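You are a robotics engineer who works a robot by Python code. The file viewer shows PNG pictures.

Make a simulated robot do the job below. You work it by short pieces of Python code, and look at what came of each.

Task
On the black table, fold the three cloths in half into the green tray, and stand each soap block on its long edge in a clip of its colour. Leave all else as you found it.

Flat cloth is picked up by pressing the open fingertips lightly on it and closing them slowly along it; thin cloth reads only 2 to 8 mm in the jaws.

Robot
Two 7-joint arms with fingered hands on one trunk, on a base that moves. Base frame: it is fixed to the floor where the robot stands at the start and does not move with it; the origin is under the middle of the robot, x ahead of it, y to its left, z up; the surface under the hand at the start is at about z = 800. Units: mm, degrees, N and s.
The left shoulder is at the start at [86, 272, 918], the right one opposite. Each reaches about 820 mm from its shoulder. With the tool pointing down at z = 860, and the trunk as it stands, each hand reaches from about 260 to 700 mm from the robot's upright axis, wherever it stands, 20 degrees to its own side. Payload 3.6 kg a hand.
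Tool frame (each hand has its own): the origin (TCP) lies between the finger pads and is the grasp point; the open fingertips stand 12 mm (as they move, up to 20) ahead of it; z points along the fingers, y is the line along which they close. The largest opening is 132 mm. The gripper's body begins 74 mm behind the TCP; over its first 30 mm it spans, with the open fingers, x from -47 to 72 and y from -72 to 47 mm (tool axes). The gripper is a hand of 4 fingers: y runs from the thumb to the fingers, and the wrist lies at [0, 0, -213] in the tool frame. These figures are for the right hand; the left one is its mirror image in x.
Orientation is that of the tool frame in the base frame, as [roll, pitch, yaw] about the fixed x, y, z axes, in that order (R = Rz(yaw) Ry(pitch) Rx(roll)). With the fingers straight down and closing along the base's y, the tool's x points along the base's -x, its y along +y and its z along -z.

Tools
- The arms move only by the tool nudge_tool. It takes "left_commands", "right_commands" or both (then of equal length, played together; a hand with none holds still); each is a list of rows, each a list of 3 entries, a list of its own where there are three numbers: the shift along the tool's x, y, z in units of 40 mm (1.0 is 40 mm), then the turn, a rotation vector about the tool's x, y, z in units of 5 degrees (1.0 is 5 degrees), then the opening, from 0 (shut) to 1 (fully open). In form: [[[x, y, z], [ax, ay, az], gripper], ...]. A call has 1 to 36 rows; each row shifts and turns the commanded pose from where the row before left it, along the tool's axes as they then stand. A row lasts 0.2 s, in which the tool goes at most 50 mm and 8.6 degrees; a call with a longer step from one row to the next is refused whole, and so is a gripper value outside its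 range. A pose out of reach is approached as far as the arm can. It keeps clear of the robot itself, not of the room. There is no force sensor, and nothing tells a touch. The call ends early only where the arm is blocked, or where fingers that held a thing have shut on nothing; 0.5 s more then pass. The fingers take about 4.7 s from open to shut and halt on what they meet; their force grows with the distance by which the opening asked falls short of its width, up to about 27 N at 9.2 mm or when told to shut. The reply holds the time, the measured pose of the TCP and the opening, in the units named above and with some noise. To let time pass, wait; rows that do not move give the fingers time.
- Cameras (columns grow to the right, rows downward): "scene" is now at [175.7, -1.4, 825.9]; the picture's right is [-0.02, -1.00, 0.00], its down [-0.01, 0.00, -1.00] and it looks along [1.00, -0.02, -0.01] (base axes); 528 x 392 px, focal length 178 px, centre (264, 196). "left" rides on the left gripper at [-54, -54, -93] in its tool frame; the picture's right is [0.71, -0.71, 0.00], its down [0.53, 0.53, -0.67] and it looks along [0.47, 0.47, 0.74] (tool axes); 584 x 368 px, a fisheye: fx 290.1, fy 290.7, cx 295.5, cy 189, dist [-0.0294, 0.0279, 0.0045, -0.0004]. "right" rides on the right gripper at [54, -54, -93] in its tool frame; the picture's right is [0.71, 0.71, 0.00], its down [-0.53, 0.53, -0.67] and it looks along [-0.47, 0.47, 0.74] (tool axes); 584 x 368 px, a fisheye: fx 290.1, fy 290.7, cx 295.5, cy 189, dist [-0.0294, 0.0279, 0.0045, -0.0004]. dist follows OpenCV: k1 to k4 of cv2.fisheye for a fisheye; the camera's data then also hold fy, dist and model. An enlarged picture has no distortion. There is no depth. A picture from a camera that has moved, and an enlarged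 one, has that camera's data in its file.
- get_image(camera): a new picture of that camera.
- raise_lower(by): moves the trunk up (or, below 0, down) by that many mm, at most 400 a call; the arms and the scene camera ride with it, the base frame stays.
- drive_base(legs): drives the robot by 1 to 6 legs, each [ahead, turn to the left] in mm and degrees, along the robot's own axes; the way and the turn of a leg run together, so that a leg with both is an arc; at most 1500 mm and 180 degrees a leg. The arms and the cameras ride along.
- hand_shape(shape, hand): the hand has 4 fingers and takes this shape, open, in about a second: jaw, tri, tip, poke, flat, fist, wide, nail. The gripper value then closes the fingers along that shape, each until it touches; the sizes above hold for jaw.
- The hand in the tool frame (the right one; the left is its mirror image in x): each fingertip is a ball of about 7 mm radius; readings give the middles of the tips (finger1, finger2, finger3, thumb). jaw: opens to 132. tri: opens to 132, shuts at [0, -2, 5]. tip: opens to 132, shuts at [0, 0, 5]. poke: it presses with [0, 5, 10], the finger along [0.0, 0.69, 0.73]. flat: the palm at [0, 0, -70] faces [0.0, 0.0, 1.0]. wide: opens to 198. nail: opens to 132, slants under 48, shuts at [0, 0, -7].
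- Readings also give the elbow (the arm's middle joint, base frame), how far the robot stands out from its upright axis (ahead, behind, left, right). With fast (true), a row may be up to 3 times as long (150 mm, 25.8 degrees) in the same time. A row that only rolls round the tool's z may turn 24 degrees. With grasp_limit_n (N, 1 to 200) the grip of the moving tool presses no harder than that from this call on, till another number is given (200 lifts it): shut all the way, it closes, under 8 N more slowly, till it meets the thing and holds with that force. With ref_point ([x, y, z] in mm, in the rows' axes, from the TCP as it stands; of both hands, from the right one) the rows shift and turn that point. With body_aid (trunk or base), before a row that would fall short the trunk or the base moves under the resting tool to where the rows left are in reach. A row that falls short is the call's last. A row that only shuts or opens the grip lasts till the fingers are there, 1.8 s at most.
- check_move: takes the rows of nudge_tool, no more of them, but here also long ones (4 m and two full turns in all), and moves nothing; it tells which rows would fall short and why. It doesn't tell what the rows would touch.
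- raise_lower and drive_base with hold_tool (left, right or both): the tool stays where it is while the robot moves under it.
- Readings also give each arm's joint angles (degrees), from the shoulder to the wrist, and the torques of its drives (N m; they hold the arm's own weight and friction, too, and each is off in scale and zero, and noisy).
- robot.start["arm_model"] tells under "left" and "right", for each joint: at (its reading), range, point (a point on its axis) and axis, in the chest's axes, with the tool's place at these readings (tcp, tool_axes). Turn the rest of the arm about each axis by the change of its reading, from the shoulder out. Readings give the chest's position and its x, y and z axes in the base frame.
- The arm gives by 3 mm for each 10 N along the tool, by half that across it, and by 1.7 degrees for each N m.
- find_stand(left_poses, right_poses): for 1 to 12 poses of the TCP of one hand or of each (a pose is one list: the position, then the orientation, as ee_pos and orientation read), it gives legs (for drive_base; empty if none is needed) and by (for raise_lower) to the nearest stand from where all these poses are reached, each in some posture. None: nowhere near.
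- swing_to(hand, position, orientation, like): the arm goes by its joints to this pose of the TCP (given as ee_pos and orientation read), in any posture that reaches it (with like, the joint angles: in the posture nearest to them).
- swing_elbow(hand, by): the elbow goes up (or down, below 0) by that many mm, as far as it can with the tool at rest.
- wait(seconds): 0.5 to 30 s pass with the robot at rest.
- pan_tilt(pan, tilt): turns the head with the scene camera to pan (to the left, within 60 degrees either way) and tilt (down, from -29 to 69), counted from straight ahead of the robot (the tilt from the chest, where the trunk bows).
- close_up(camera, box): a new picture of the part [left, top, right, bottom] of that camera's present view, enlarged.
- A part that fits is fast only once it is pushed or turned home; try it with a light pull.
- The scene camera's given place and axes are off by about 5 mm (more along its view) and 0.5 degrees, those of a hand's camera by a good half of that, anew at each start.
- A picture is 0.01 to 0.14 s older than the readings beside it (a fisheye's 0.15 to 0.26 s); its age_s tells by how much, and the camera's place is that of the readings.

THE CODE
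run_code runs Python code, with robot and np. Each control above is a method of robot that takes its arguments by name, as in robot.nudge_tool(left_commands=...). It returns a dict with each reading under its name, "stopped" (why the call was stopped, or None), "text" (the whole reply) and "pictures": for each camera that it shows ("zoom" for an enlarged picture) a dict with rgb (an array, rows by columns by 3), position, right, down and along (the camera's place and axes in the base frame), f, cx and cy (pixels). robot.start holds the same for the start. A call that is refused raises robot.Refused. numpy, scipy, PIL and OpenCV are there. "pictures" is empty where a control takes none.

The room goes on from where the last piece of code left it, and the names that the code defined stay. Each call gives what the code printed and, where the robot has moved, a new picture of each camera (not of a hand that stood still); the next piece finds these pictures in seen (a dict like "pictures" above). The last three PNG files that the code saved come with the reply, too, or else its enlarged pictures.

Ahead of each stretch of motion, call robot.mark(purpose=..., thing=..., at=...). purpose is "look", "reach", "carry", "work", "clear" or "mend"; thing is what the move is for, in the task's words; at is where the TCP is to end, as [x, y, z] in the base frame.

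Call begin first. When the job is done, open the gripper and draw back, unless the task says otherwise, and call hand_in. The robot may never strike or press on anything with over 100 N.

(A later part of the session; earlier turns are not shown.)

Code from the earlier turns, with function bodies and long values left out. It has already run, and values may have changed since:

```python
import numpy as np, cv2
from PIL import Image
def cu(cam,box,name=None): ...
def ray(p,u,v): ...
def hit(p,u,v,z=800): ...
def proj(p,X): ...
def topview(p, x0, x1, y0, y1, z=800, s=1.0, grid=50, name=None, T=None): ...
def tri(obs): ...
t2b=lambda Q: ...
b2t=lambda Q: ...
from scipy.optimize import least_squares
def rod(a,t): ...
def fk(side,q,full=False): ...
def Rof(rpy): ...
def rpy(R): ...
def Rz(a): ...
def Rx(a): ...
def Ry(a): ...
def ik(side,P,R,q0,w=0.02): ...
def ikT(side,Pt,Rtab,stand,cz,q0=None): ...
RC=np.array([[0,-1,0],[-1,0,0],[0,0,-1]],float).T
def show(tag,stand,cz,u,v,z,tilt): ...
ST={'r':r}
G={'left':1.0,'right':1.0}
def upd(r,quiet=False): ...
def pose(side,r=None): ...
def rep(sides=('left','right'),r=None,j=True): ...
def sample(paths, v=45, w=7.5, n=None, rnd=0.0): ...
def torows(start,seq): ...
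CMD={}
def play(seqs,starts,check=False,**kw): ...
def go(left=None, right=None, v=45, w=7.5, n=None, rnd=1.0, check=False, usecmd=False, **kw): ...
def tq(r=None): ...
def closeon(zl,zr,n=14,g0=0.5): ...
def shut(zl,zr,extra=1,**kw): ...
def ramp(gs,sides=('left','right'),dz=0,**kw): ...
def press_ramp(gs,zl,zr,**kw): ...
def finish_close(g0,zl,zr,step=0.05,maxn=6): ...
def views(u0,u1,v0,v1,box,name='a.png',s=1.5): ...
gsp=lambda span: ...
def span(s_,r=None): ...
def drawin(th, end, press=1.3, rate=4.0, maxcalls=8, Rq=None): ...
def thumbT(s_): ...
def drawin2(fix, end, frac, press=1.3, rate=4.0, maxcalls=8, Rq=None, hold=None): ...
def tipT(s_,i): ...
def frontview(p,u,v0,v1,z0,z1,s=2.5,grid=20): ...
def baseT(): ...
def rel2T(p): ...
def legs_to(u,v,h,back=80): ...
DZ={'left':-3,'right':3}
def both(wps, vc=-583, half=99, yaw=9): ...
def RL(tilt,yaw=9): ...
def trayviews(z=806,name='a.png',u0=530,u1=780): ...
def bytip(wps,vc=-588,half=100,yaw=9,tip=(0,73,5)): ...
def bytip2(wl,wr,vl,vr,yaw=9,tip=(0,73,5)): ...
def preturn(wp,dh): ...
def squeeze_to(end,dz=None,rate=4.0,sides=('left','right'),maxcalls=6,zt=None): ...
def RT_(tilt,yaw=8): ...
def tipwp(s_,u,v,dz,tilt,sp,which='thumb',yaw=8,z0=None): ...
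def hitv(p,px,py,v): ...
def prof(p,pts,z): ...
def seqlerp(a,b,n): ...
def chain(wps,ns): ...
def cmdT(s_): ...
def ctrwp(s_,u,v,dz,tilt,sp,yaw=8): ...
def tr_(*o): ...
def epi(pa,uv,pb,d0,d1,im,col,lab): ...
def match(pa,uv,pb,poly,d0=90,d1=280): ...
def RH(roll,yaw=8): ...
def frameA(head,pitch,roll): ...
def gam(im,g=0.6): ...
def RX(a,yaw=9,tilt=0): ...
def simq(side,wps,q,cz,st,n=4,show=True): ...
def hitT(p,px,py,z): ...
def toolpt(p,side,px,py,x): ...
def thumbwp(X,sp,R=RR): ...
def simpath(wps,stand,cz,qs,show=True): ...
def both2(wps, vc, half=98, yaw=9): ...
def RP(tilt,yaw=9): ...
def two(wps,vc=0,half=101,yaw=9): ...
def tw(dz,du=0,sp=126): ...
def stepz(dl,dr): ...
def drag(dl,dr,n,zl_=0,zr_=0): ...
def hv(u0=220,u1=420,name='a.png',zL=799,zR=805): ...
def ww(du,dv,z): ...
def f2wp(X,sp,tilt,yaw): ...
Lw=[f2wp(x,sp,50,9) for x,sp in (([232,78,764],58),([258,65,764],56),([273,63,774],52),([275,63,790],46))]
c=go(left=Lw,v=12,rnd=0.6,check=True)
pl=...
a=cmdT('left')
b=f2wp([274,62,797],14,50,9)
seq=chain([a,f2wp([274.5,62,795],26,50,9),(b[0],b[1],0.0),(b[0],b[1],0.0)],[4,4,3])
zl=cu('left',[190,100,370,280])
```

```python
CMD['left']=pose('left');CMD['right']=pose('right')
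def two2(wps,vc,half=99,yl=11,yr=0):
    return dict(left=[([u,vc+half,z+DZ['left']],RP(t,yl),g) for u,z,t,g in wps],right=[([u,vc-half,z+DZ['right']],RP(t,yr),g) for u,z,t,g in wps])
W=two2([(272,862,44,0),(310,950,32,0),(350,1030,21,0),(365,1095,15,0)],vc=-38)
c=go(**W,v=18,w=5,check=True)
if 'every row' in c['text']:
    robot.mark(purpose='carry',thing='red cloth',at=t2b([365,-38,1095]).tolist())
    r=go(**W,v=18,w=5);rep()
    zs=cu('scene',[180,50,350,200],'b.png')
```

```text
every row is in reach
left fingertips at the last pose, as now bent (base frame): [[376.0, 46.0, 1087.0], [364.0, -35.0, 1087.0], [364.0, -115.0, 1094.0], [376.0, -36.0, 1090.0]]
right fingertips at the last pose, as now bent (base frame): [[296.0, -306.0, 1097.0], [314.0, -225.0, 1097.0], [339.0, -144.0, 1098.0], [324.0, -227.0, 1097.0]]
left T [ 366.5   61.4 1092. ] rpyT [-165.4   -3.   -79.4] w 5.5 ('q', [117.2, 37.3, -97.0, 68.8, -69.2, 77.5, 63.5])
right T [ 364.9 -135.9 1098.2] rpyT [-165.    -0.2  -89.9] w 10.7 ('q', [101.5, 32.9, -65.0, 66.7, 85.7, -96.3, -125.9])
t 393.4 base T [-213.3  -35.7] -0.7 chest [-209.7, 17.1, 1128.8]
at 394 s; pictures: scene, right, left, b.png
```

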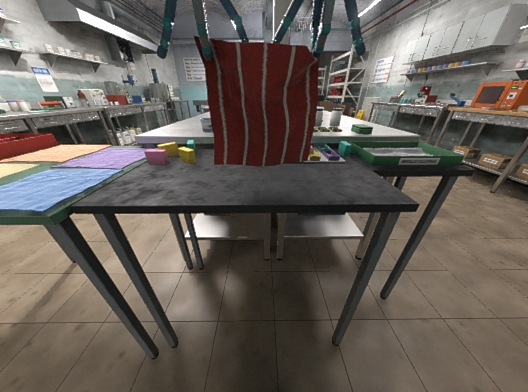

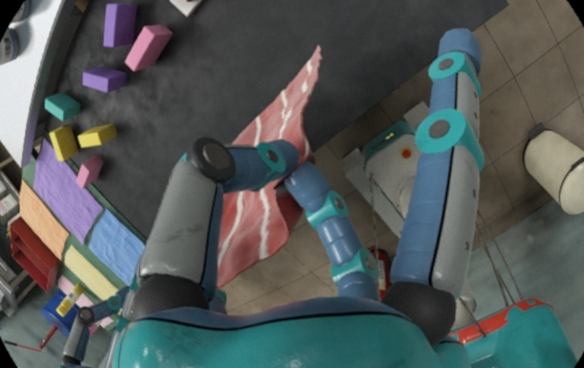

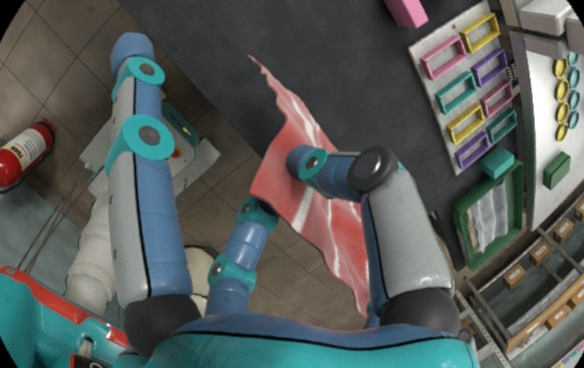

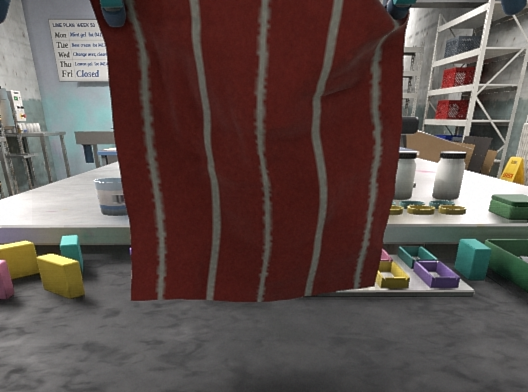

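```python
B={c:robot.get_image(camera=c)['pictures'][c] for c in ('left','right')}
tr_((B['left'],247,55),(zs,131,300));tr_((B['right'],319,45),(zs,375,286))
def simlegs(legs,start=None,off=46):
    u,v,h=start or baseT();a=np.array([u,v])-off*np.array([np.cos(np.radians(h)),np.sin(np.radians(h))])
    for L,dh in legs:
        t=np.radians(dh);c=L*(np.sinc(t/2/np.pi));m=np.radians(h)+t/2
        a=a+c*np.array([np.cos(m),np.sin(m)]);h+=dh
    o=a+off*np.array([np.cos(np.radians(h)),np.sin(np.radians(h))]);return o[0],o[1],h
print(simlegs([[-260,-70],[-285,0],[0,80]],(16.4,-464.4,-10)))
def solve3(target,h1,last=None):
    u,v,h=baseT()
    f=lambda x:np.array(simlegs([[0,h1-h],[x[0],0],[x[1],target[2]-h1]])[:2])-target[:2]
    s=least_squares(f,[200,200]);return [[0,h1-h],[float(s.x[0]),0],[float(s.x[1]),target[2]-h1]]
legs=solve3(np.array([14,-462,-10]),-78);print(legs)
robot.mark(purpose='carry',thing='red cloth',at=t2b([595,-582,1090]).tolist())
r=upd(robot.drive_base(legs=legs[:2]));rep();print(simlegs(legs[2:]))
```

```text
[375.5  82.7 870.7] [1.0, 1.0]
[ 405.7 -155.6  874.1] [0.5, 0.5]
(np.float64(-205.01610508101126), np.float64(-3.1167564114674065), 0)
[[0, -77.3], [255.5436009963149, 0], [257.9979856547303, np.int64(68)]]
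left T [ 114.8 -825.2 1091.8] rpyT [-165.5   -3.  -156.8] w 5.5 ('q', [117.2, 37.1, -97.0, 68.8, -69.2, 77.6, 63.8])
right T [ -78.3 -866.7 1098. ] rpyT [-165.    -0.2 -167.5] w 9.6 ('q', [101.3, 33.2, -64.9, 67.1, 85.6, -96.3, -125.9])
t 401.4 base T [-107.3 -274.7] -77.8 chest [-174.3, -250.2, 1128.8]
(np.float64(103.73414195780742), np.float64(-405.88828510135045), np.float64(-9.799999999999997))
at 402 s; pictures: scene, right, left
```

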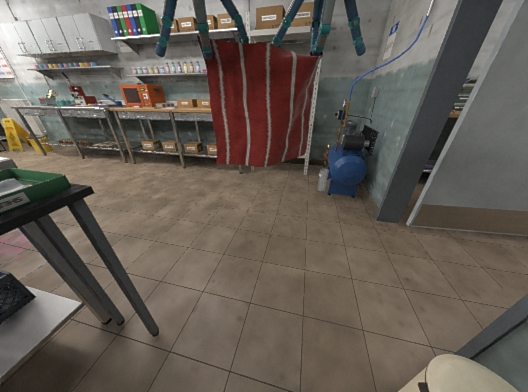

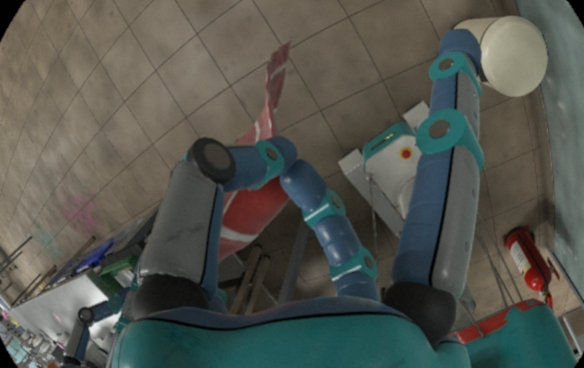

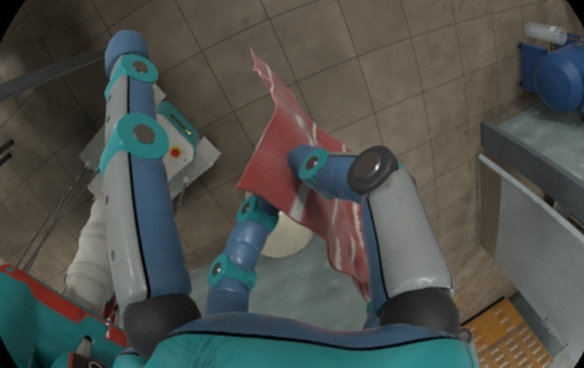

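```python
zr=cu('right',[220,90,390,260]);zl=cu('left',[210,90,380,260]);Image.fromarray(gam(np.hstack([zl['rgb'],zr['rgb']]),.7)).save('a.png')
zs=cu('scene',[190,10,350,130]);Image.fromarray(gam(zs['rgb'],.6)).save('b.png')
print(ST['r']['right_fingertips'])
```

```text
[[82.9, 0.3, 1.6], [0.3, 1.5, -1.1], [-83.8, -0.4, 0.0], [-0.7, -9.2, 4.2]]
at 404 s; pictures: a.png, b.png
```

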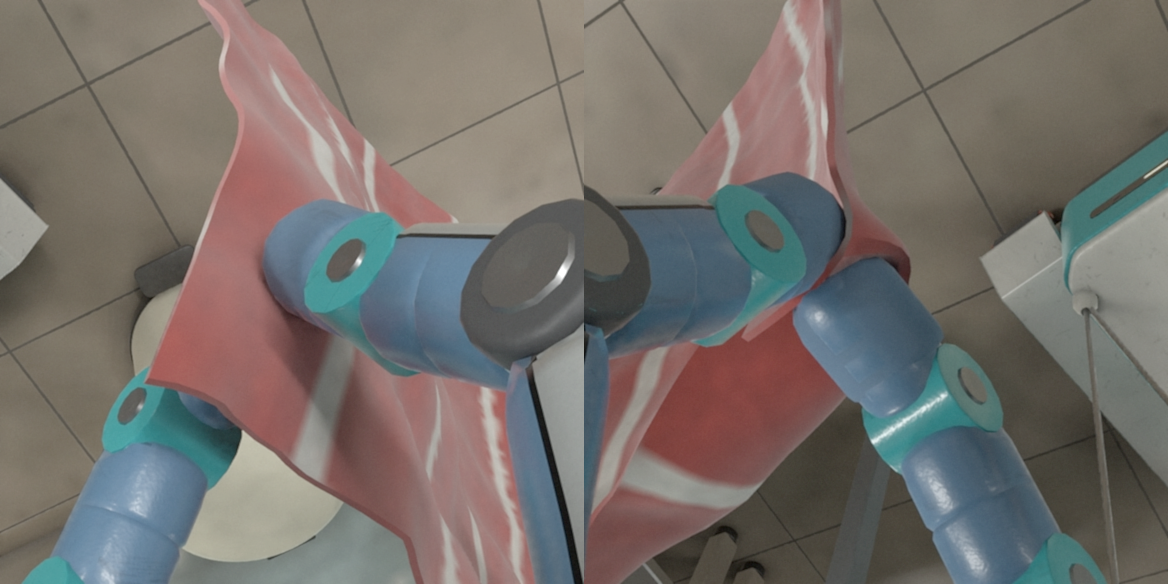

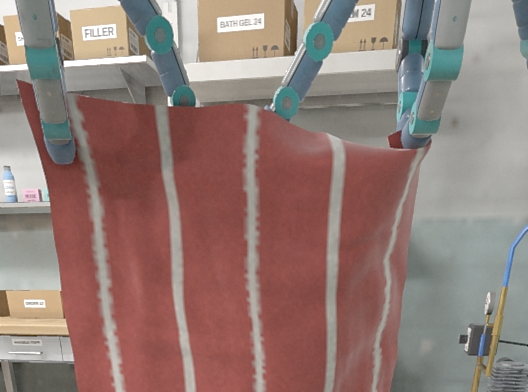

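```python
print(simlegs([[120,35]],off=-49),simlegs([[230,67.8]],off=-49))
r=upd(robot.drive_base(legs=[[120,35]]));rep();print(simlegs([[110,32.8]],off=-49))
```

```text
(np.float64(-74.41135281712772), np.float64(-391.96894807694696), -42.8) (np.float64(10.97619357321804), np.float64(-464.4691171422637), -10.0)
left T [ 429.8 -724.1 1091.8] rpyT [-165.4   -3.1 -122. ] w 5.5 ('q', [117.1, 37.3, -96.9, 69.0, -69.3, 77.5, 63.7])
right T [ 295.2 -869.  1097.8] rpyT [-164.9   -0.2 -132.4] w 9.2 ('q', [101.2, 33.1, -64.8, 67.0, 85.4, -96.4, -126.1])
t 407.0 base T [ -66.6 -400.4] -43.1 chest [-162.0, -379.3, 1128.7]
(np.float64(17.860135206511572), np.float64(-473.86324915273735), -10.300000000000004)
at 407 s; pictures: scene, right, left
```

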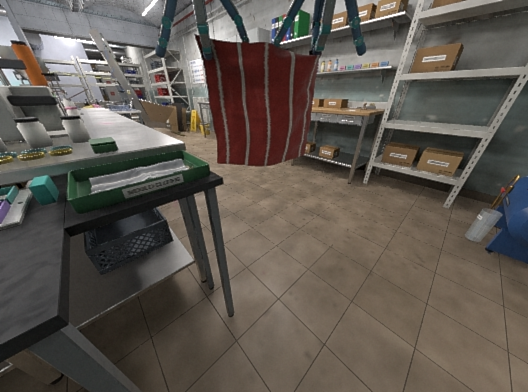

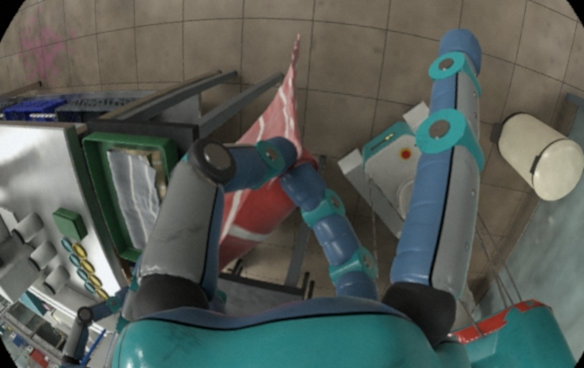

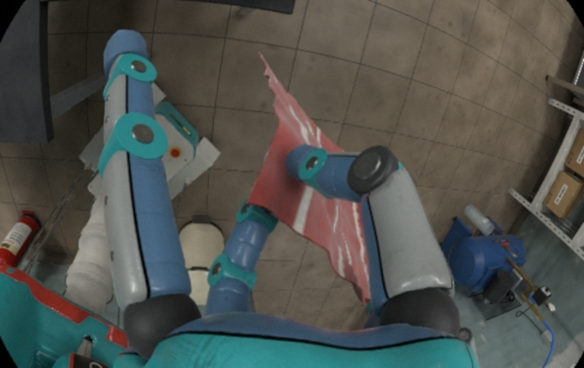

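```python
r=upd(robot.drive_base(legs=[[98,33.1]]));rep()
for s_ in ('left','right'): CMD[s_]=pose(s_)
r=upd(robot.wait(seconds=1))
zs3=cu('scene',[190,20,390,220],'b.png')
B=trayviews(z=830,u0=500)
```

```text
left T [ 611.2 -475.7 1091.3] rpyT [-165.5   -3.1  -89.3] w 5.2 ('q', [117.1, 37.5, -96.9, 69.2, -69.4, 77.5, 63.8])
right T [ 576.7 -670.2 1097.5] rpyT [-164.9   -0.3  -99.6] w 9.2 ('q', [101.2, 33.0, -64.7, 66.9, 85.3, -96.4, -126.0])
t 411.8 base T [  17.3 -476.6] -10.5 chest [-93.7, -466.0, 1128.7]
at 414 s; pictures: scene, right, left, b.png, a.png
```

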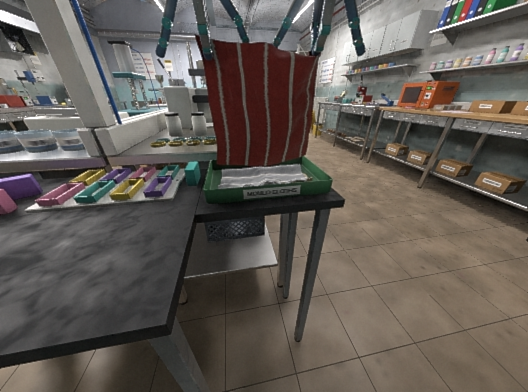

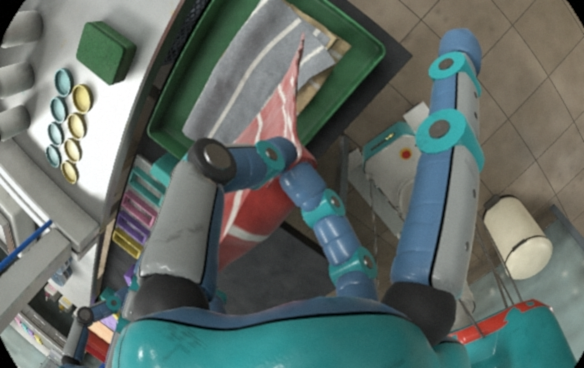

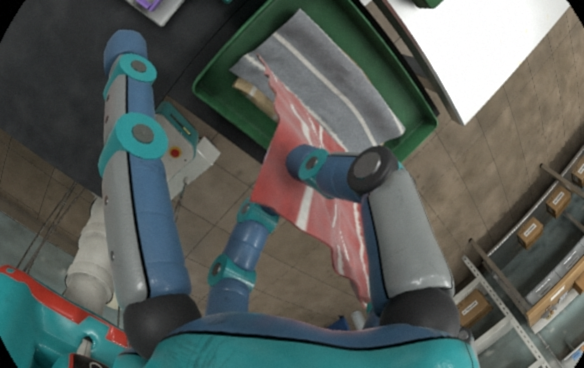

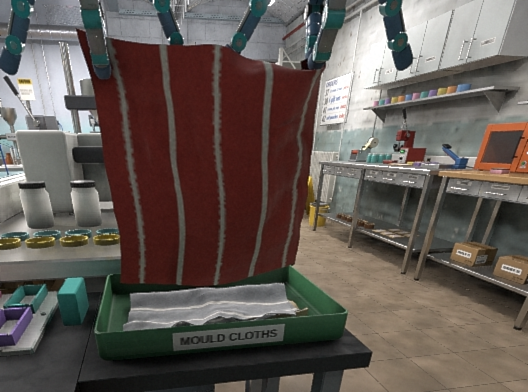

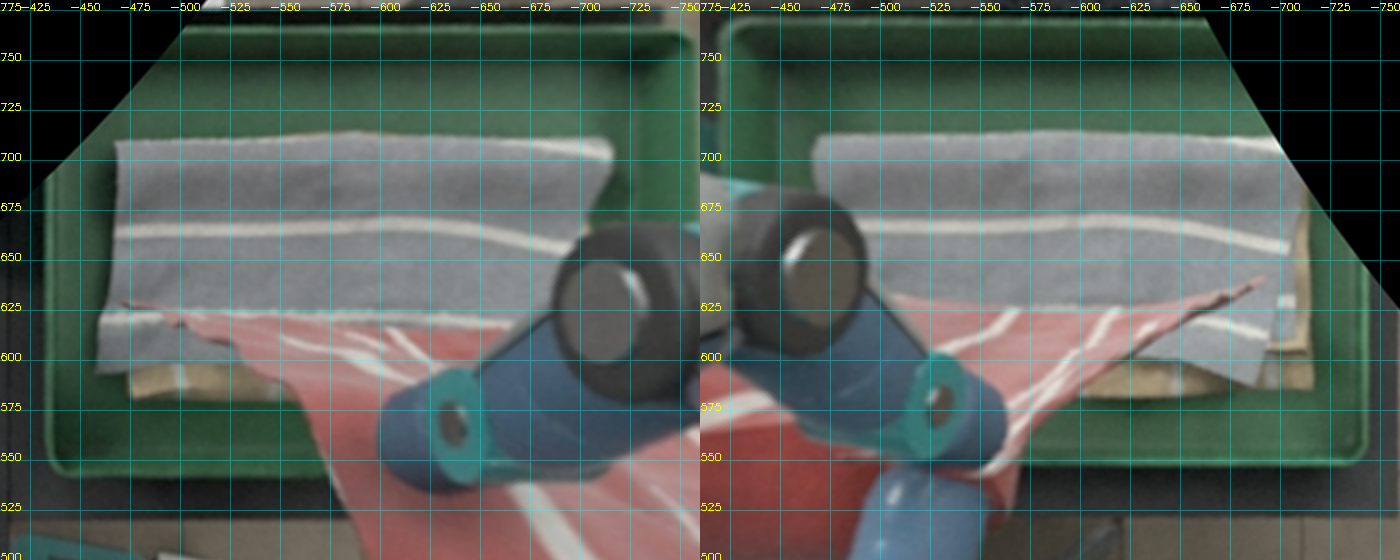

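```python
bl=tr_((B['left'],260,54),(zs3,121,282));br=tr_((B['right'],303,34),(zs3,293,266))
print('grey fold left',);tr_((B['left'],299,9),(zs3,130,292))
print('grey near left');tr_((B['left'],230,69),(zs3,122,327))
zs4=cu('scene',[200,140,340,210],'b.png')
zr=cu('right',[220,90,390,260]);zl=cu('left',[210,90,380,260]);Image.fromarray(gam(np.hstack([zl['rgb'],zr['rgb']]),.7)).save('a.png')
```

```text
[ 633.6 -465.   869.9] [1.5, 1.5]
[ 634.6 -696.3  877.6] [0.7, 0.7]
grey fold left
[ 708.  -467.8  826.6] [0.3, 0.3]
grey near left
[ 594.6 -459.5  824.1] [1.2, 1.2]
at 414 s; pictures: b.png, a.png
```

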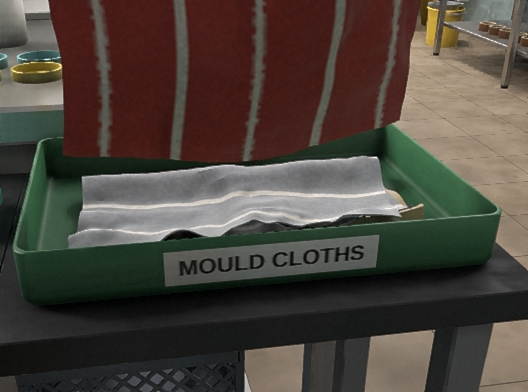

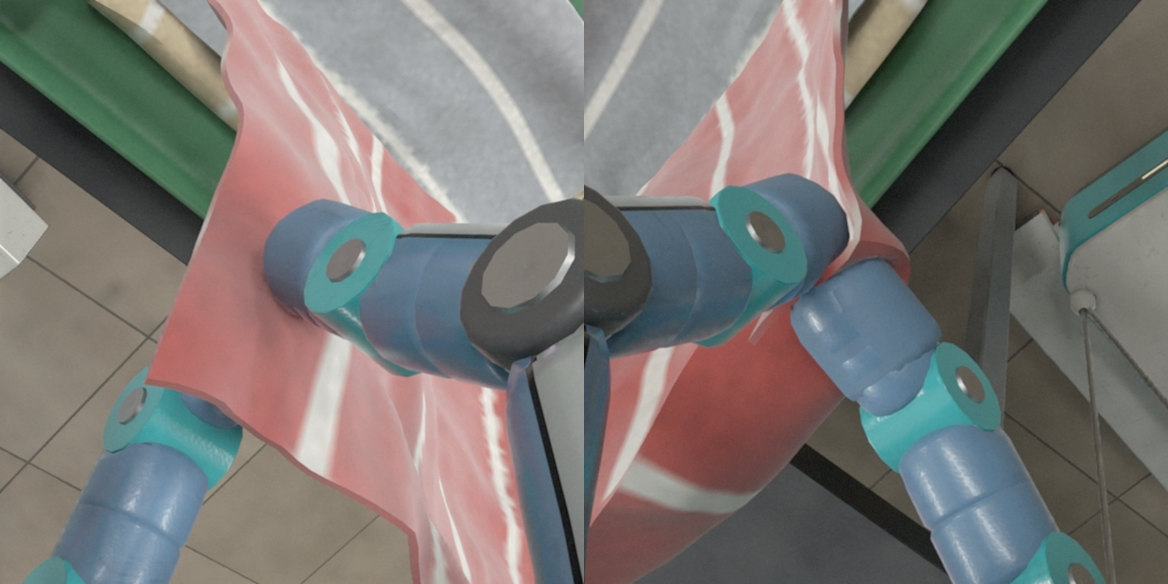

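```python
def both3(wps,half=98):
    # (uL,uR,vc,z,tilt,yawL,yawR,g)
    return dict(left=[([ul,vc+half,z+DZ['left']],RL(t,yl),g) for ul,ur,vc,z,t,yl,yr,g in wps],right=[([ur,vc-half,z+DZ['right']],RL(t,yr),g) for ul,ur,vc,z,t,yl,yr,g in wps])
robot.mark(purpose='work',thing='fold the red cloth into the tray',at=t2b([724,-582,935]).tolist())
W=both3([(584,550,-578,1075,15,1,-10,0),(583,549,-578,1052,16,1,-10,0),(596,566,-579,1038,19,3,-8,0),(645,628,-581,1010,28,7,-4,0),(695,690,-583,970,37,10,-1,0),(724,724,-584,936,41,11,0,0)])
r=go(**W,v=10,w=4,check=True)
if 'every row' in r['text']:
    r=go(**W,v=10,w=4);rep()
    zs3=cu('scene',[190,100,370,235],'b.png')
    B=trayviews(z=829,u0=500)
```

```text
every row is in reach
left fingertips at the last pose, as now bent (base frame): [[580.0, -574.0, 933.0], [570.0, -657.0, 926.0], [570.0, -732.0, 931.0], [580.0, -657.0, 936.0]]
right fingertips at the last pose, as now bent (base frame): [[501.0, -926.0, 939.0], [520.0, -846.0, 941.0], [543.0, -765.0, 939.0], [530.0, -848.0, 942.0]]
left T [ 723.6 -486.8  934.4] rpyT [-138.9   -0.1  -79.1] w 5.2 ('q', [104.0, 18.9, -113.2, 55.1, -100.6, 57.2, 89.8])
right T [ 722.6 -682.3  938.9] rpyT [-139.1   -0.1  -89.8] w 8.9 ('q', [85.0, 21.7, -70.8, 49.0, 59.1, -54.3, -138.5])
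t 420.9 base T [  17.3 -476.9] -10.5 chest [-94.5, -466.4, 1128.7]
at 421 s; pictures: scene, right, left, b.png, a.png
```

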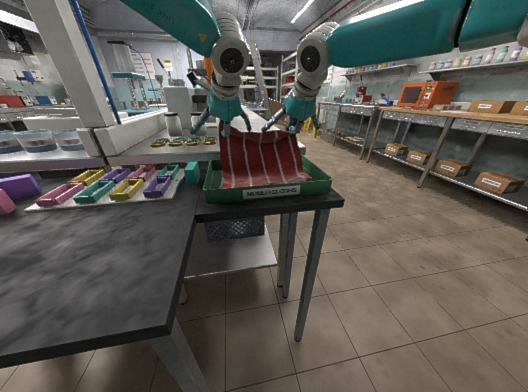

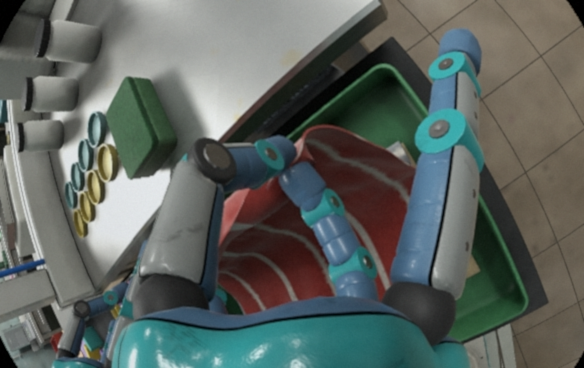

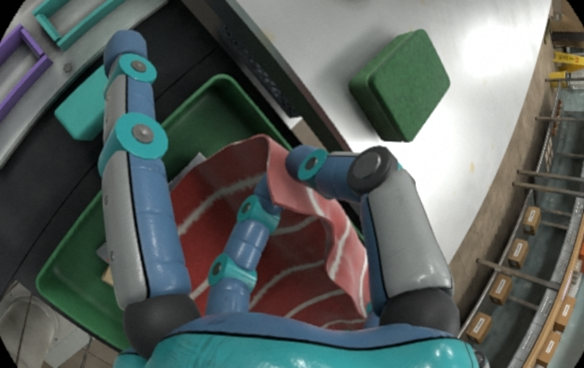

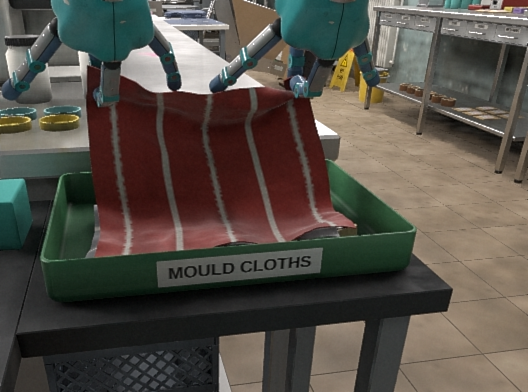

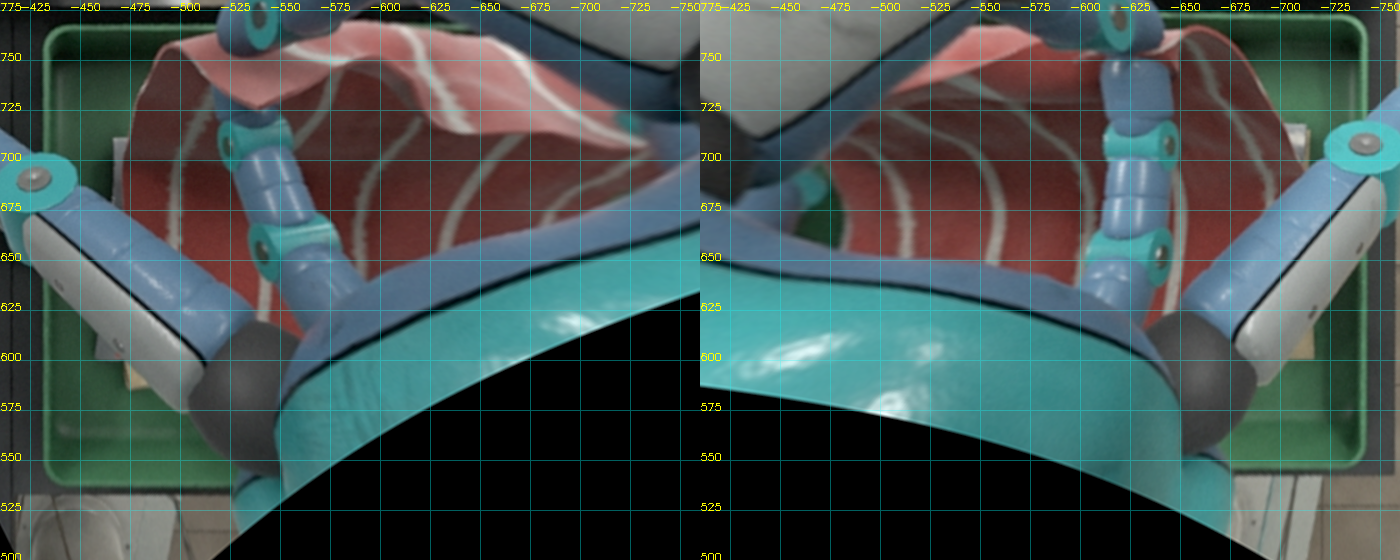

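```python
for z in (826,832): print(hitT(zs3,97,252,z),hitT(zs3,357,224,z))
r=go(**both3([(700,700,-586,922,37,11,0,0),(668,668,-588,893,30,11,0,0),(638,638,-589,860,22,11,0,0)]),v=11,w=4)
rep()
zs3=cu('scene',[190,120,370,255],'b.png')
B=trayviews(z=831,u0=520)
```

```text
[ 589.3 -473.7  826. ] [ 604.1 -713.1  826. ]
[ 577.2 -474.7  832. ] [ 591.6 -706.8  832. ]
left T [ 636.9 -489.9  857.1] rpyT [-158.1    0.3  -78.9] w 5.2 ('q', [99.6, 21.6, -109.7, 64.6, -89.2, 59.1, 87.7])
right T [ 637.9 -686.1  863.2] rpyT [-158.1    0.1  -90.3] w 8.9 ('q', [80.1, 25.7, -72.7, 59.6, 68.6, -67.2, -137.5])
t 424.0 base T [  17.3 -476.9] -10.5 chest [-94.5, -466.3, 1129.0]
at 424 s; pictures: scene, right, left, b.png, a.png
```

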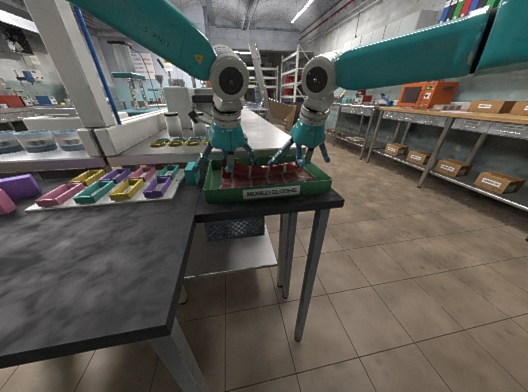

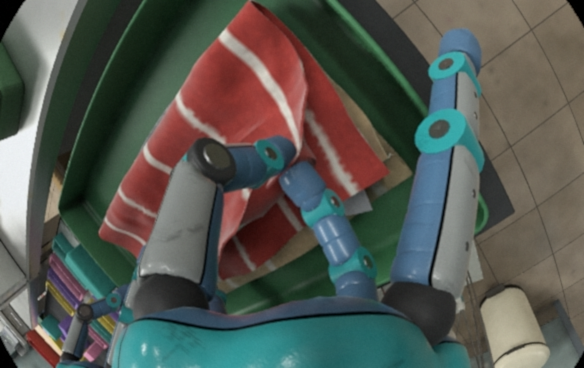

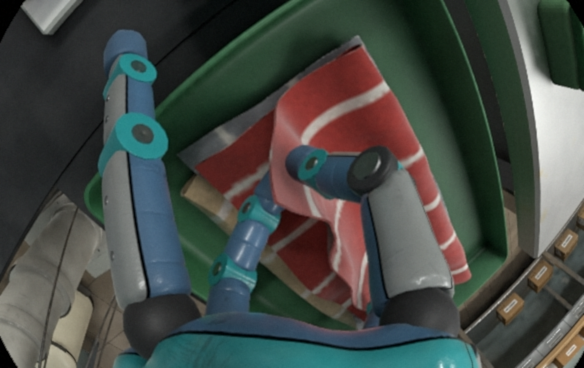

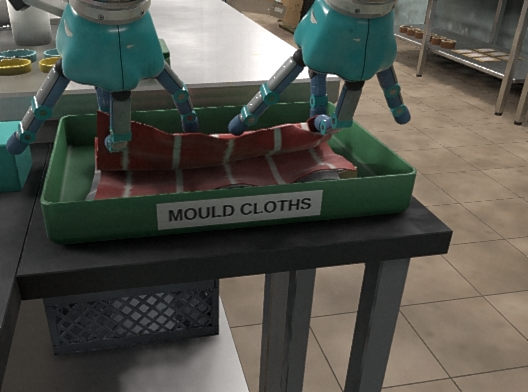

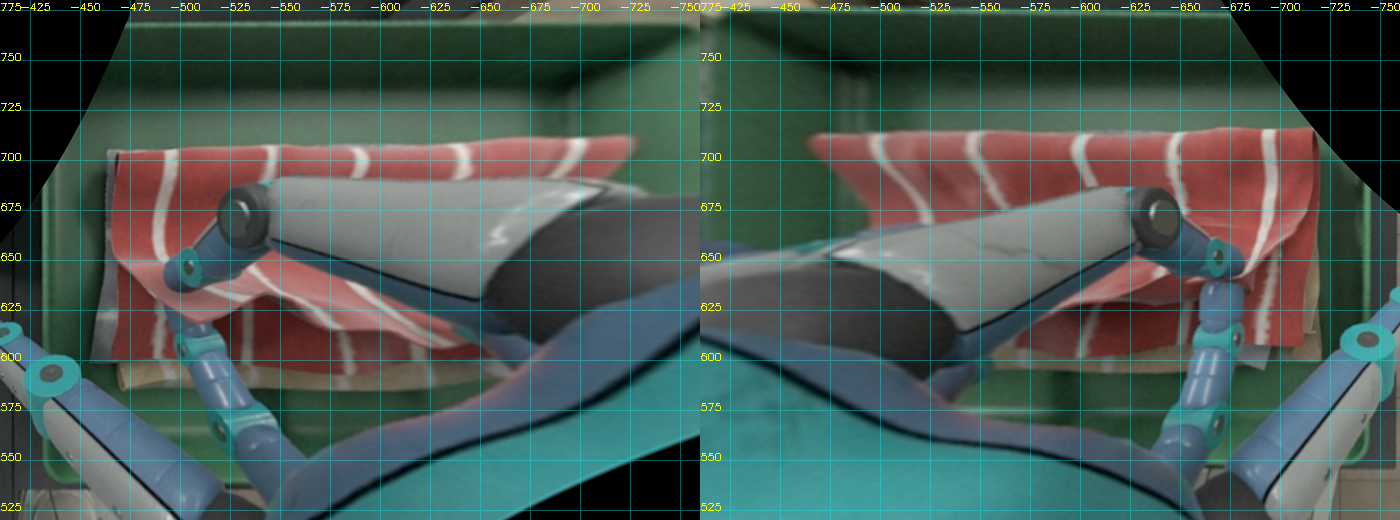

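```python
robot.mark(purpose='clear',thing='red cloth',at=t2b([596,-589,915]).tolist())
W0=both3([(633,637,-590,852,21,11,0,0)]);W1=both3([(632,636,-590,852,21,11,0,0.12)],half=100);W2=both3([(631,635,-590,853,21,11,0,0.33)],half=104)
seqs={s_:chain([cmdT(s_)]+[(np.array(w[s_][0][0],float),w[s_][0][1],w[s_][0][2]) for w in (W0,W1,W2)],[2,3,4]) for s_ in W0}
r=play(seqs,{s_:CMD[s_] for s_ in W0});tq()
r=go(**both3([(624,628,-590,858,21,11,0,.36),(602,606,-590,880,21,11,0,.4),(596,596,-590,915,25,11,0,.5)],half=106),v=10,w=4)
rep()
zs3=cu('scene',[190,120,370,255],'b.png')
B=trayviews(z=836,u0=520)
```

```text
left meas-cmd [-0.5  0.6  0.4] z 850.4 w 42.5 tips [-0.3, 27.9, 5.9] [-0.6, -29.3, 4.5] tq [15.62, 5.92, 3.63, -2.58, -0.02, 0.16, 0.39]
right meas-cmd [0.7 1.1 0.1] z 856.1 w 44.0 tips [0.1, 27.8, 4.3] [0.6, -27.7, 5.3] tq [17.5, 4.92, 4.22, 0.28, -0.18, 0.07, -0.07]
left T [ 596.1 -484.5  911.5] rpyT [-155.4    0.   -79. ] w 64.8 ('q', [108.2, 28.4, -109.7, 82.9, -92.3, 61.8, 99.7])
right T [ 595.9 -696.5  918.3] rpyT [-155.2   -0.1  -89.9] w 65.9 ('q', [80.9, 37.3, -70.8, 81.8, 66.4, -72.9, -127.4])
t 429.7 base T [  17.3 -476.9] -10.5 chest [-94.6, -466.4, 1129.0]
at 430 s; pictures: scene, right, left, b.png, a.png
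```

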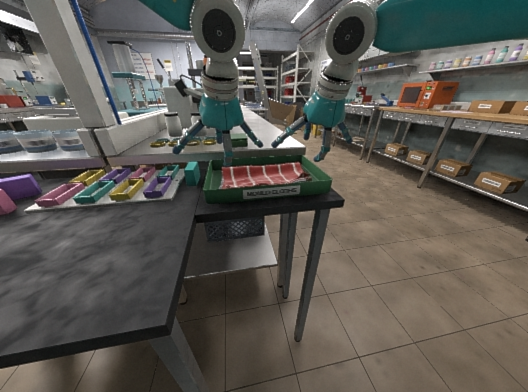

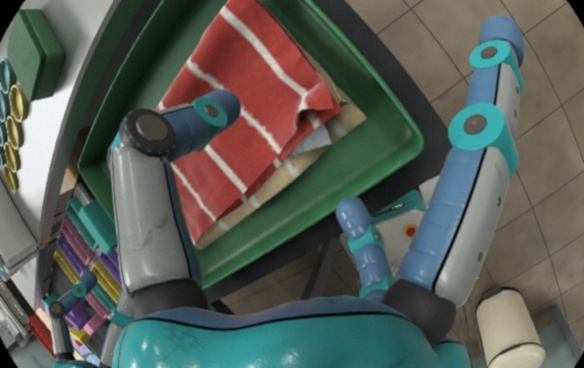

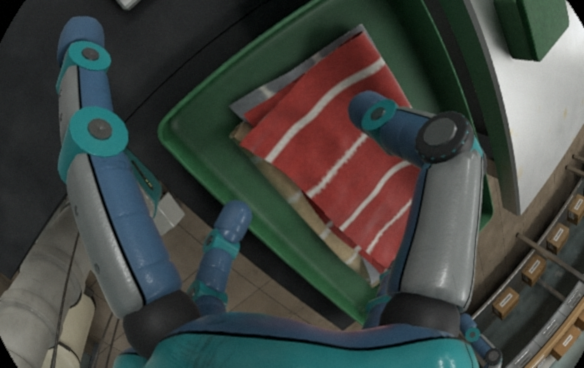

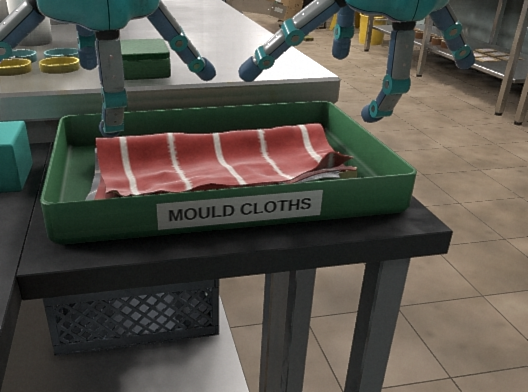

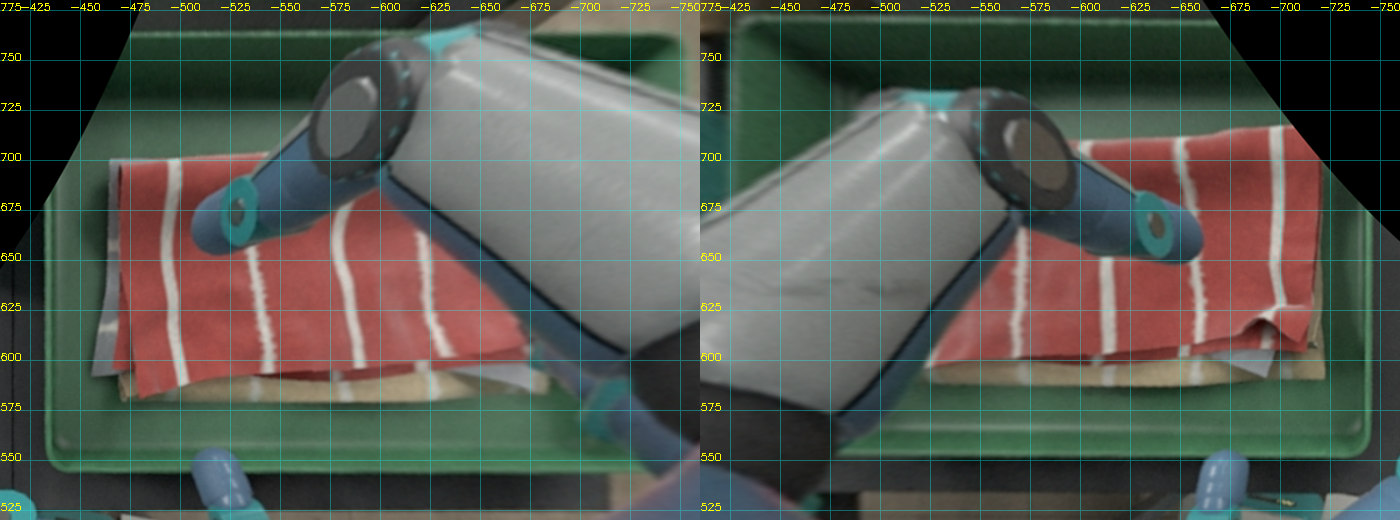

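```python
zr=cu('right',[250,50,390,190],'a.png')
zs4=cu('scene',[260,150,330,205],'b.png')
```

```text
at 430 s; pictures: a.png, b.png
```

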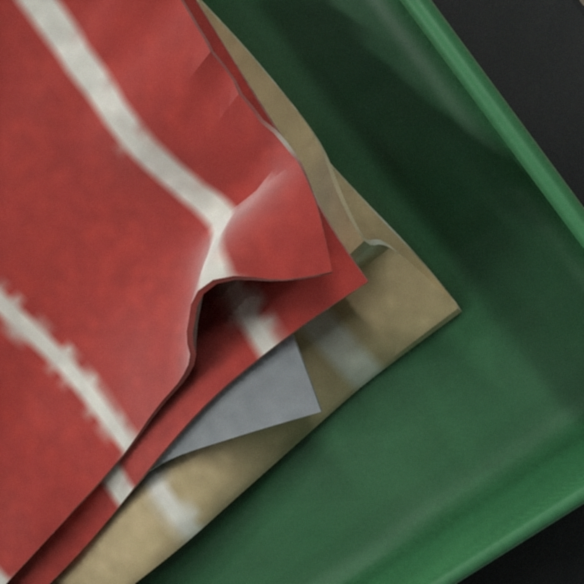

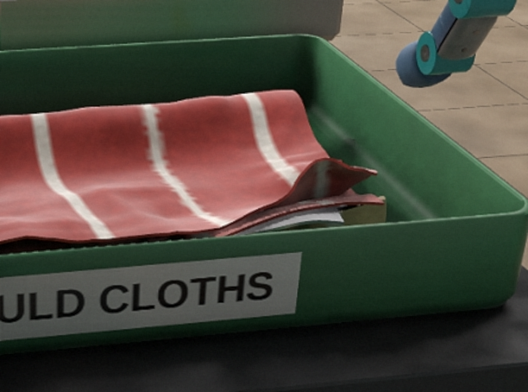

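```python
z1=cu('scene',[125,145,213,211],'a.png')
z2=cu('scene',[20,145,130,227],'b.png')
pl=robot.get_image(camera='left')['pictures']['left']
print(robot.start.keys())
```

```text
dict_keys(['stopped', 'text', 't', 'left_ee_pos', 'left_orientation', 'left_grip_width', 'left_shape', 'left_fingertips', 'left_joint angles', 'left_joint torques', 'left_elbow', 'right_ee_pos', 'right_orientation', 'right_grip_width', 'right_shape', 'right_fingertips', 'right_joint angles', 'right_joint torques', 'right_elbow', 'trunk travel left (down, up)', 'robot x, y, heading', 'stands out', 'chest position', 'chest axes', 'head pan, tilt', 'pictures', 'arm_model'])
at 430 s; pictures: a.png, b.png
```

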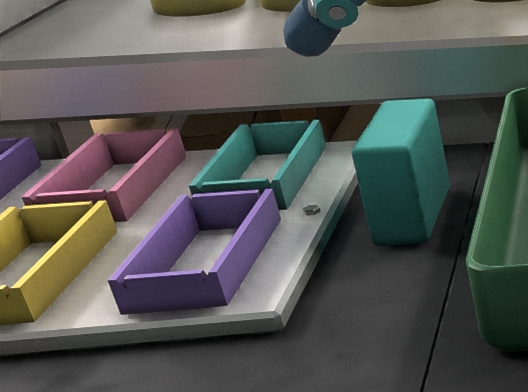

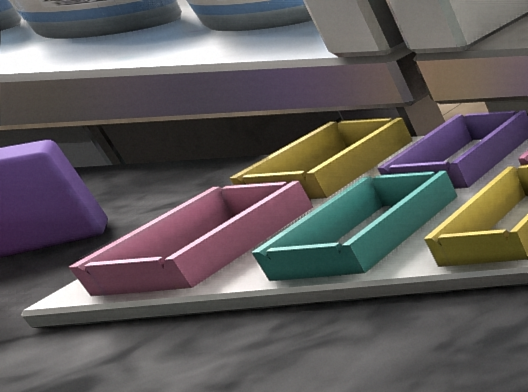

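```python
for uv in [(353,146),(424,143),(383,100),(434,98)]: print('soap top',hitT(z1,*uv,851))
for uv in [(375,245),(424,241)]: print('soap bottom',hitT(z1,*uv,802))
for uv in [(191,186),(278,181),(319,120),(245,123)]: print('teal clip',hitT(z1,*uv,830))
st=baseT();ql=ST['r']['left_joint angles']
def RJ(yaw,tilt=0): return Ry(-tilt)@Rz(yaw)@RC
simpath({'left':[([640,-440,930],RJ(28,12),0),([688,-392,900],RJ(45),0),([688,-392,840],RJ(45),0),([735,-306,895],RJ(45),0),([735,-306,852],RJ(45),0)]},st,1129,{'left':ql});
```

```text
soap top [ 658.5 -376.1  851. ]
soap top [ 656.6 -406.4  851. ]
soap top [ 719.6 -378.3  851. ]
soap top [ 718.1 -402.6  851. ]
soap bottom [ 658.5 -375.3  802. ]
soap bottom [ 658.7 -397.1  802. ]
teal clip [ 676.9 -298.   830. ]
teal clip [ 675.8 -335.5  830. ]
teal clip [ 756.6 -335.7  830. ]
teal clip [ 758.8 -298.8  830. ]
left [ 640. -440.  930.] [  99.   33. -102.   65.  -77.   66.   87.] 0.0 0.0 elbow z 1211
left [ 688. -392.  900.] [ 89.  15. -97.  11. -67.  84.  68.] 3.1 0.4 elbow z 1131
left [ 688. -392.  840.] [ 84.  13. -95.  11. -70.  78.  68.] 7.4 1.0 elbow z 1099
left [ 735. -306.  895.] [ 86.  23. -94.  11. -70.  81.  59.] 21.1 2.8 elbow z 1128
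left [ 735. -306.  852.] [ 83.  22. -94.  11. -70.  77.  59.] 24.0 3.2 elbow z 1106
at 430 s; pictures: none, as the robot has not moved
```

```python
def r2T(P,yaw,g):
    u,v,h=baseT();return (np.array([u,v,0])+Rz(h)@np.array(P,float),Rz(h+yaw)@RC,g)
robot.mark(purpose='reach',thing='soap blocks',at=t2b([690,-90,1000]).tolist())
Lw=[r2T([500,150,975],10,1),r2T([450,220,1000],-10,1)];Rw=[r2T([560,-150,975],-15,1),r2T([500,-215,1000],-63,1)]
for s_ in ('left','right'): CMD[s_]=pose(s_)
Lw=[(a,b,0.5) for a,b,c in Lw];Rw=[(a,b,0.5) for a,b,c in Rw]
c=go(left=Lw,right=Rw,v=35,w=7.5,check=True)
if 'every row' in c['text']:
    go(left=Lw,right=Rw,v=35,w=7.5)
    r=upd(robot.hand_shape(shape='jaw',hand='right'));r=upd(robot.hand_shape(shape='jaw',hand='left'))
    G['left']=G['right']=1.0
    print(r['text'])
print(simlegs([[-100,0],[0,100.5],[225,0],[215,-72]],off=-49))
```

```text
every row is in reach
left fingertips at the last pose, as now bent (base frame): [[450.0, -382.0, 1009.0], [363.0, -437.0, 994.0], [342.0, -533.0, 1004.0], [426.0, -483.0, 995.0]]
right fingertips at the last pose, as now bent (base frame): [[156.0, -876.0, 1008.0], [251.0, -835.0, 994.0], [348.0, -872.0, 1009.0], [253.0, -914.0, 995.0]]
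t: 434.8
left_ee_pos: [394.2, -460.6, 1000.1]
left_orientation: [180.0, 0.0, -125.5]
left_grip_width: 130.6
left_shape: jaw
left_fingertips: [[-73.9, 0.0, 5.5], [0.3, 71.7, 5.5], [74.0, -0.2, 4.1], [0.3, -73.2, 5.3]]
left_joint angles: [109.3, 62.2, -98.6, 106.0, -68.7, 75.3, 49.5]
left_joint torques: [12.13, 3.16, 5.2, -2.09, 0.17, 0.23, 0.42]
left_elbow: [340.9, -181.9, 1277.0]
right_ee_pos: [252.0, -873.5, 999.8]
right_orientation: [-179.9, 0.3, -178.5]
right_grip_width: 130.6
right_shape: jaw
right_fingertips: [[73.1, -0.1, 5.3], [-0.1, 72.3, 4.1], [-73.3, 0.1, 4.7], [0.2, -73.0, 5.4]]
right_joint angles: [84.2, 54.4, -63.5, 93.3, 94.4, -97.6, -60.1]
right_joint torques: [14.78, 5.13, 5.24, -0.66, 0.01, -0.14, -0.06]
right_elbow: [-9.1, -996.0, 1173.1]
trunk travel left (down, up): [-406.0, 270.0]
robot x, y, heading: [-106.7, -465.1, -25.5]
stands out: [570.0, 250.0, 520.0, 510.0]
chest position: [-94.7, -466.3, 1128.6]
chest axes: [[0.9029, -0.4282, -0.0367], [0.4285, 0.9035, 0.0], [0.0331, -0.0157, 0.9993]]
head pan, tilt: [0.0, 30.1]
(np.float64(38.7860456359658), np.float64(-94.9981681860163), 18.0)
at 435 s; pictures: scene, right, left
```

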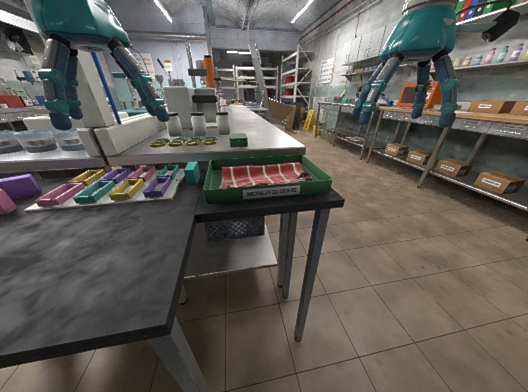

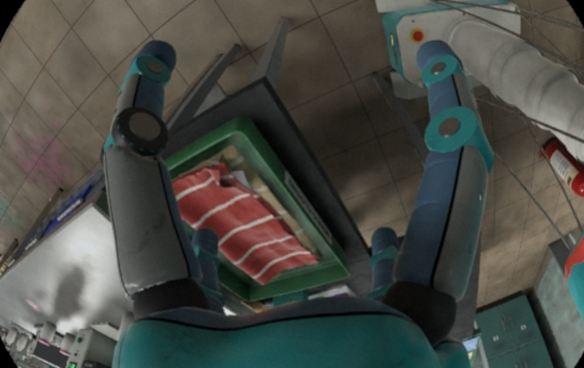

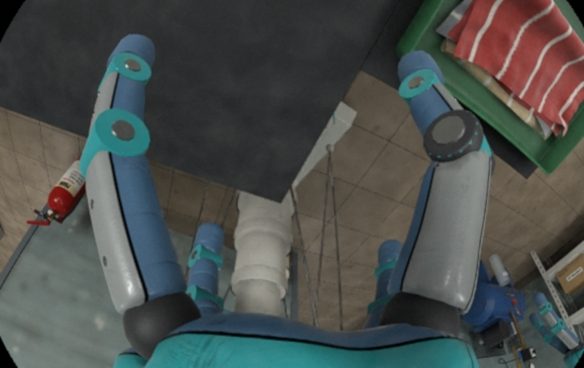

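```python
r=upd(robot.drive_base(legs=[[-100,0],[0,100.5],[225,0],[210,-72]]));rep()
r=upd(robot.pan_tilt(pan=-18,tilt=30))
for s_ in ('left','right'): CMD[s_]=pose(s_)
```

```text
left T [ 395.8  272.6 1000.7] rpyT [-179.9    0.   -82.9] w 131.7 ('q', [109.2, 62.2, -98.4, 106.1, -68.8, 75.5, 49.6])
right T [ 571.5 -128.4 1000.2] rpyT [-179.9    0.3 -135.9] w 130.6 ('q', [84.1, 54.5, -63.3, 93.2, 94.4, -97.7, -60.2])
t 444.9 base T [ 30.4 -65.1] 17.3 chest [22.9, -71.1, 1128.6]
at 446 s; pictures: scene, right, left
```

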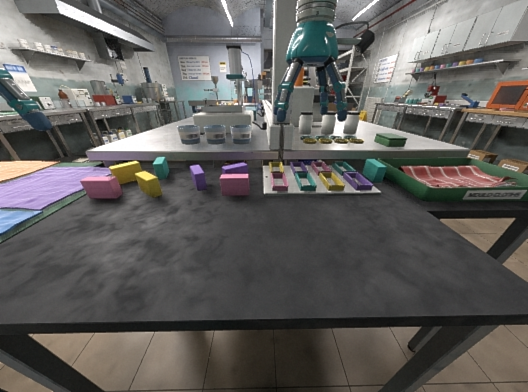

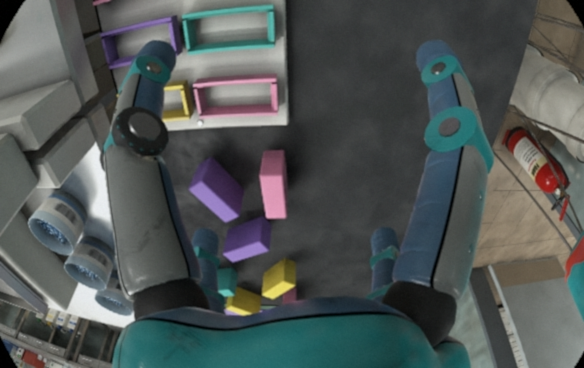

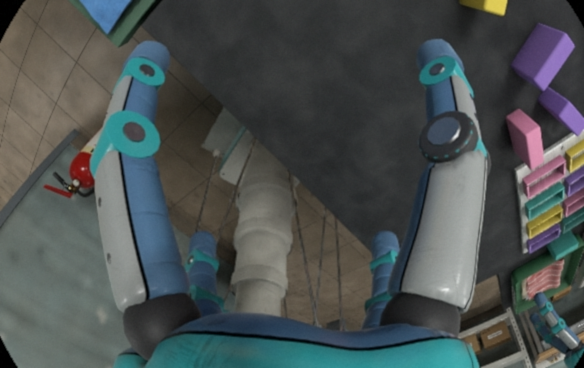

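```python
pr0=robot.get_image(camera='right')['pictures']['right'];pl0=robot.get_image(camera='left')['pictures']['left']
zsL=cu('scene',[70,140,260,215],'b.png');zsR=cu('scene',[250,140,400,210],'c.png')
a=topview(pr0,540,800,-260,420,z=853,s=2.2,grid=50,T=t2b)
b=topview(pr0,540,800,-260,420,z=833,s=2.2,grid=50,T=t2b)
Image.fromarray(gam(np.vstack([a,b]),.8)).save('a.png')
u,v,h=baseT();c=np.array([u,v])
for uv in [(235,235),(293,235),(232,280),(288,280),(240,190),(288,180)]:
    o,d=ray(pl0,*uv);o=b2t(o);d=b2t(d);t=((c-o[:2])@d[:2])/(d[:2]@d[:2]);X=o+t*d;print(uv,X,np.round(Rz(-h)[:2,:2]@(X[:2]-c)))
```

```text
(235, 235) [-11.4  -9.5 651.1] [-23.  66.]
(293, 235) [  89.3 -112.   633.3] [ 42. -62.]
(232, 280) [ -6.4 -17.8 777. ] [-21.  56.]
(288, 280) [  80.4 -106.5  763.5] [ 35. -54.]
(240, 190) [-16.1  -1.1 490.8] [-25.  75.]
(288, 180) [  75.3 -103.   418.7] [ 32. -50.]
at 446 s; pictures: b.png, c.png, a.png
```

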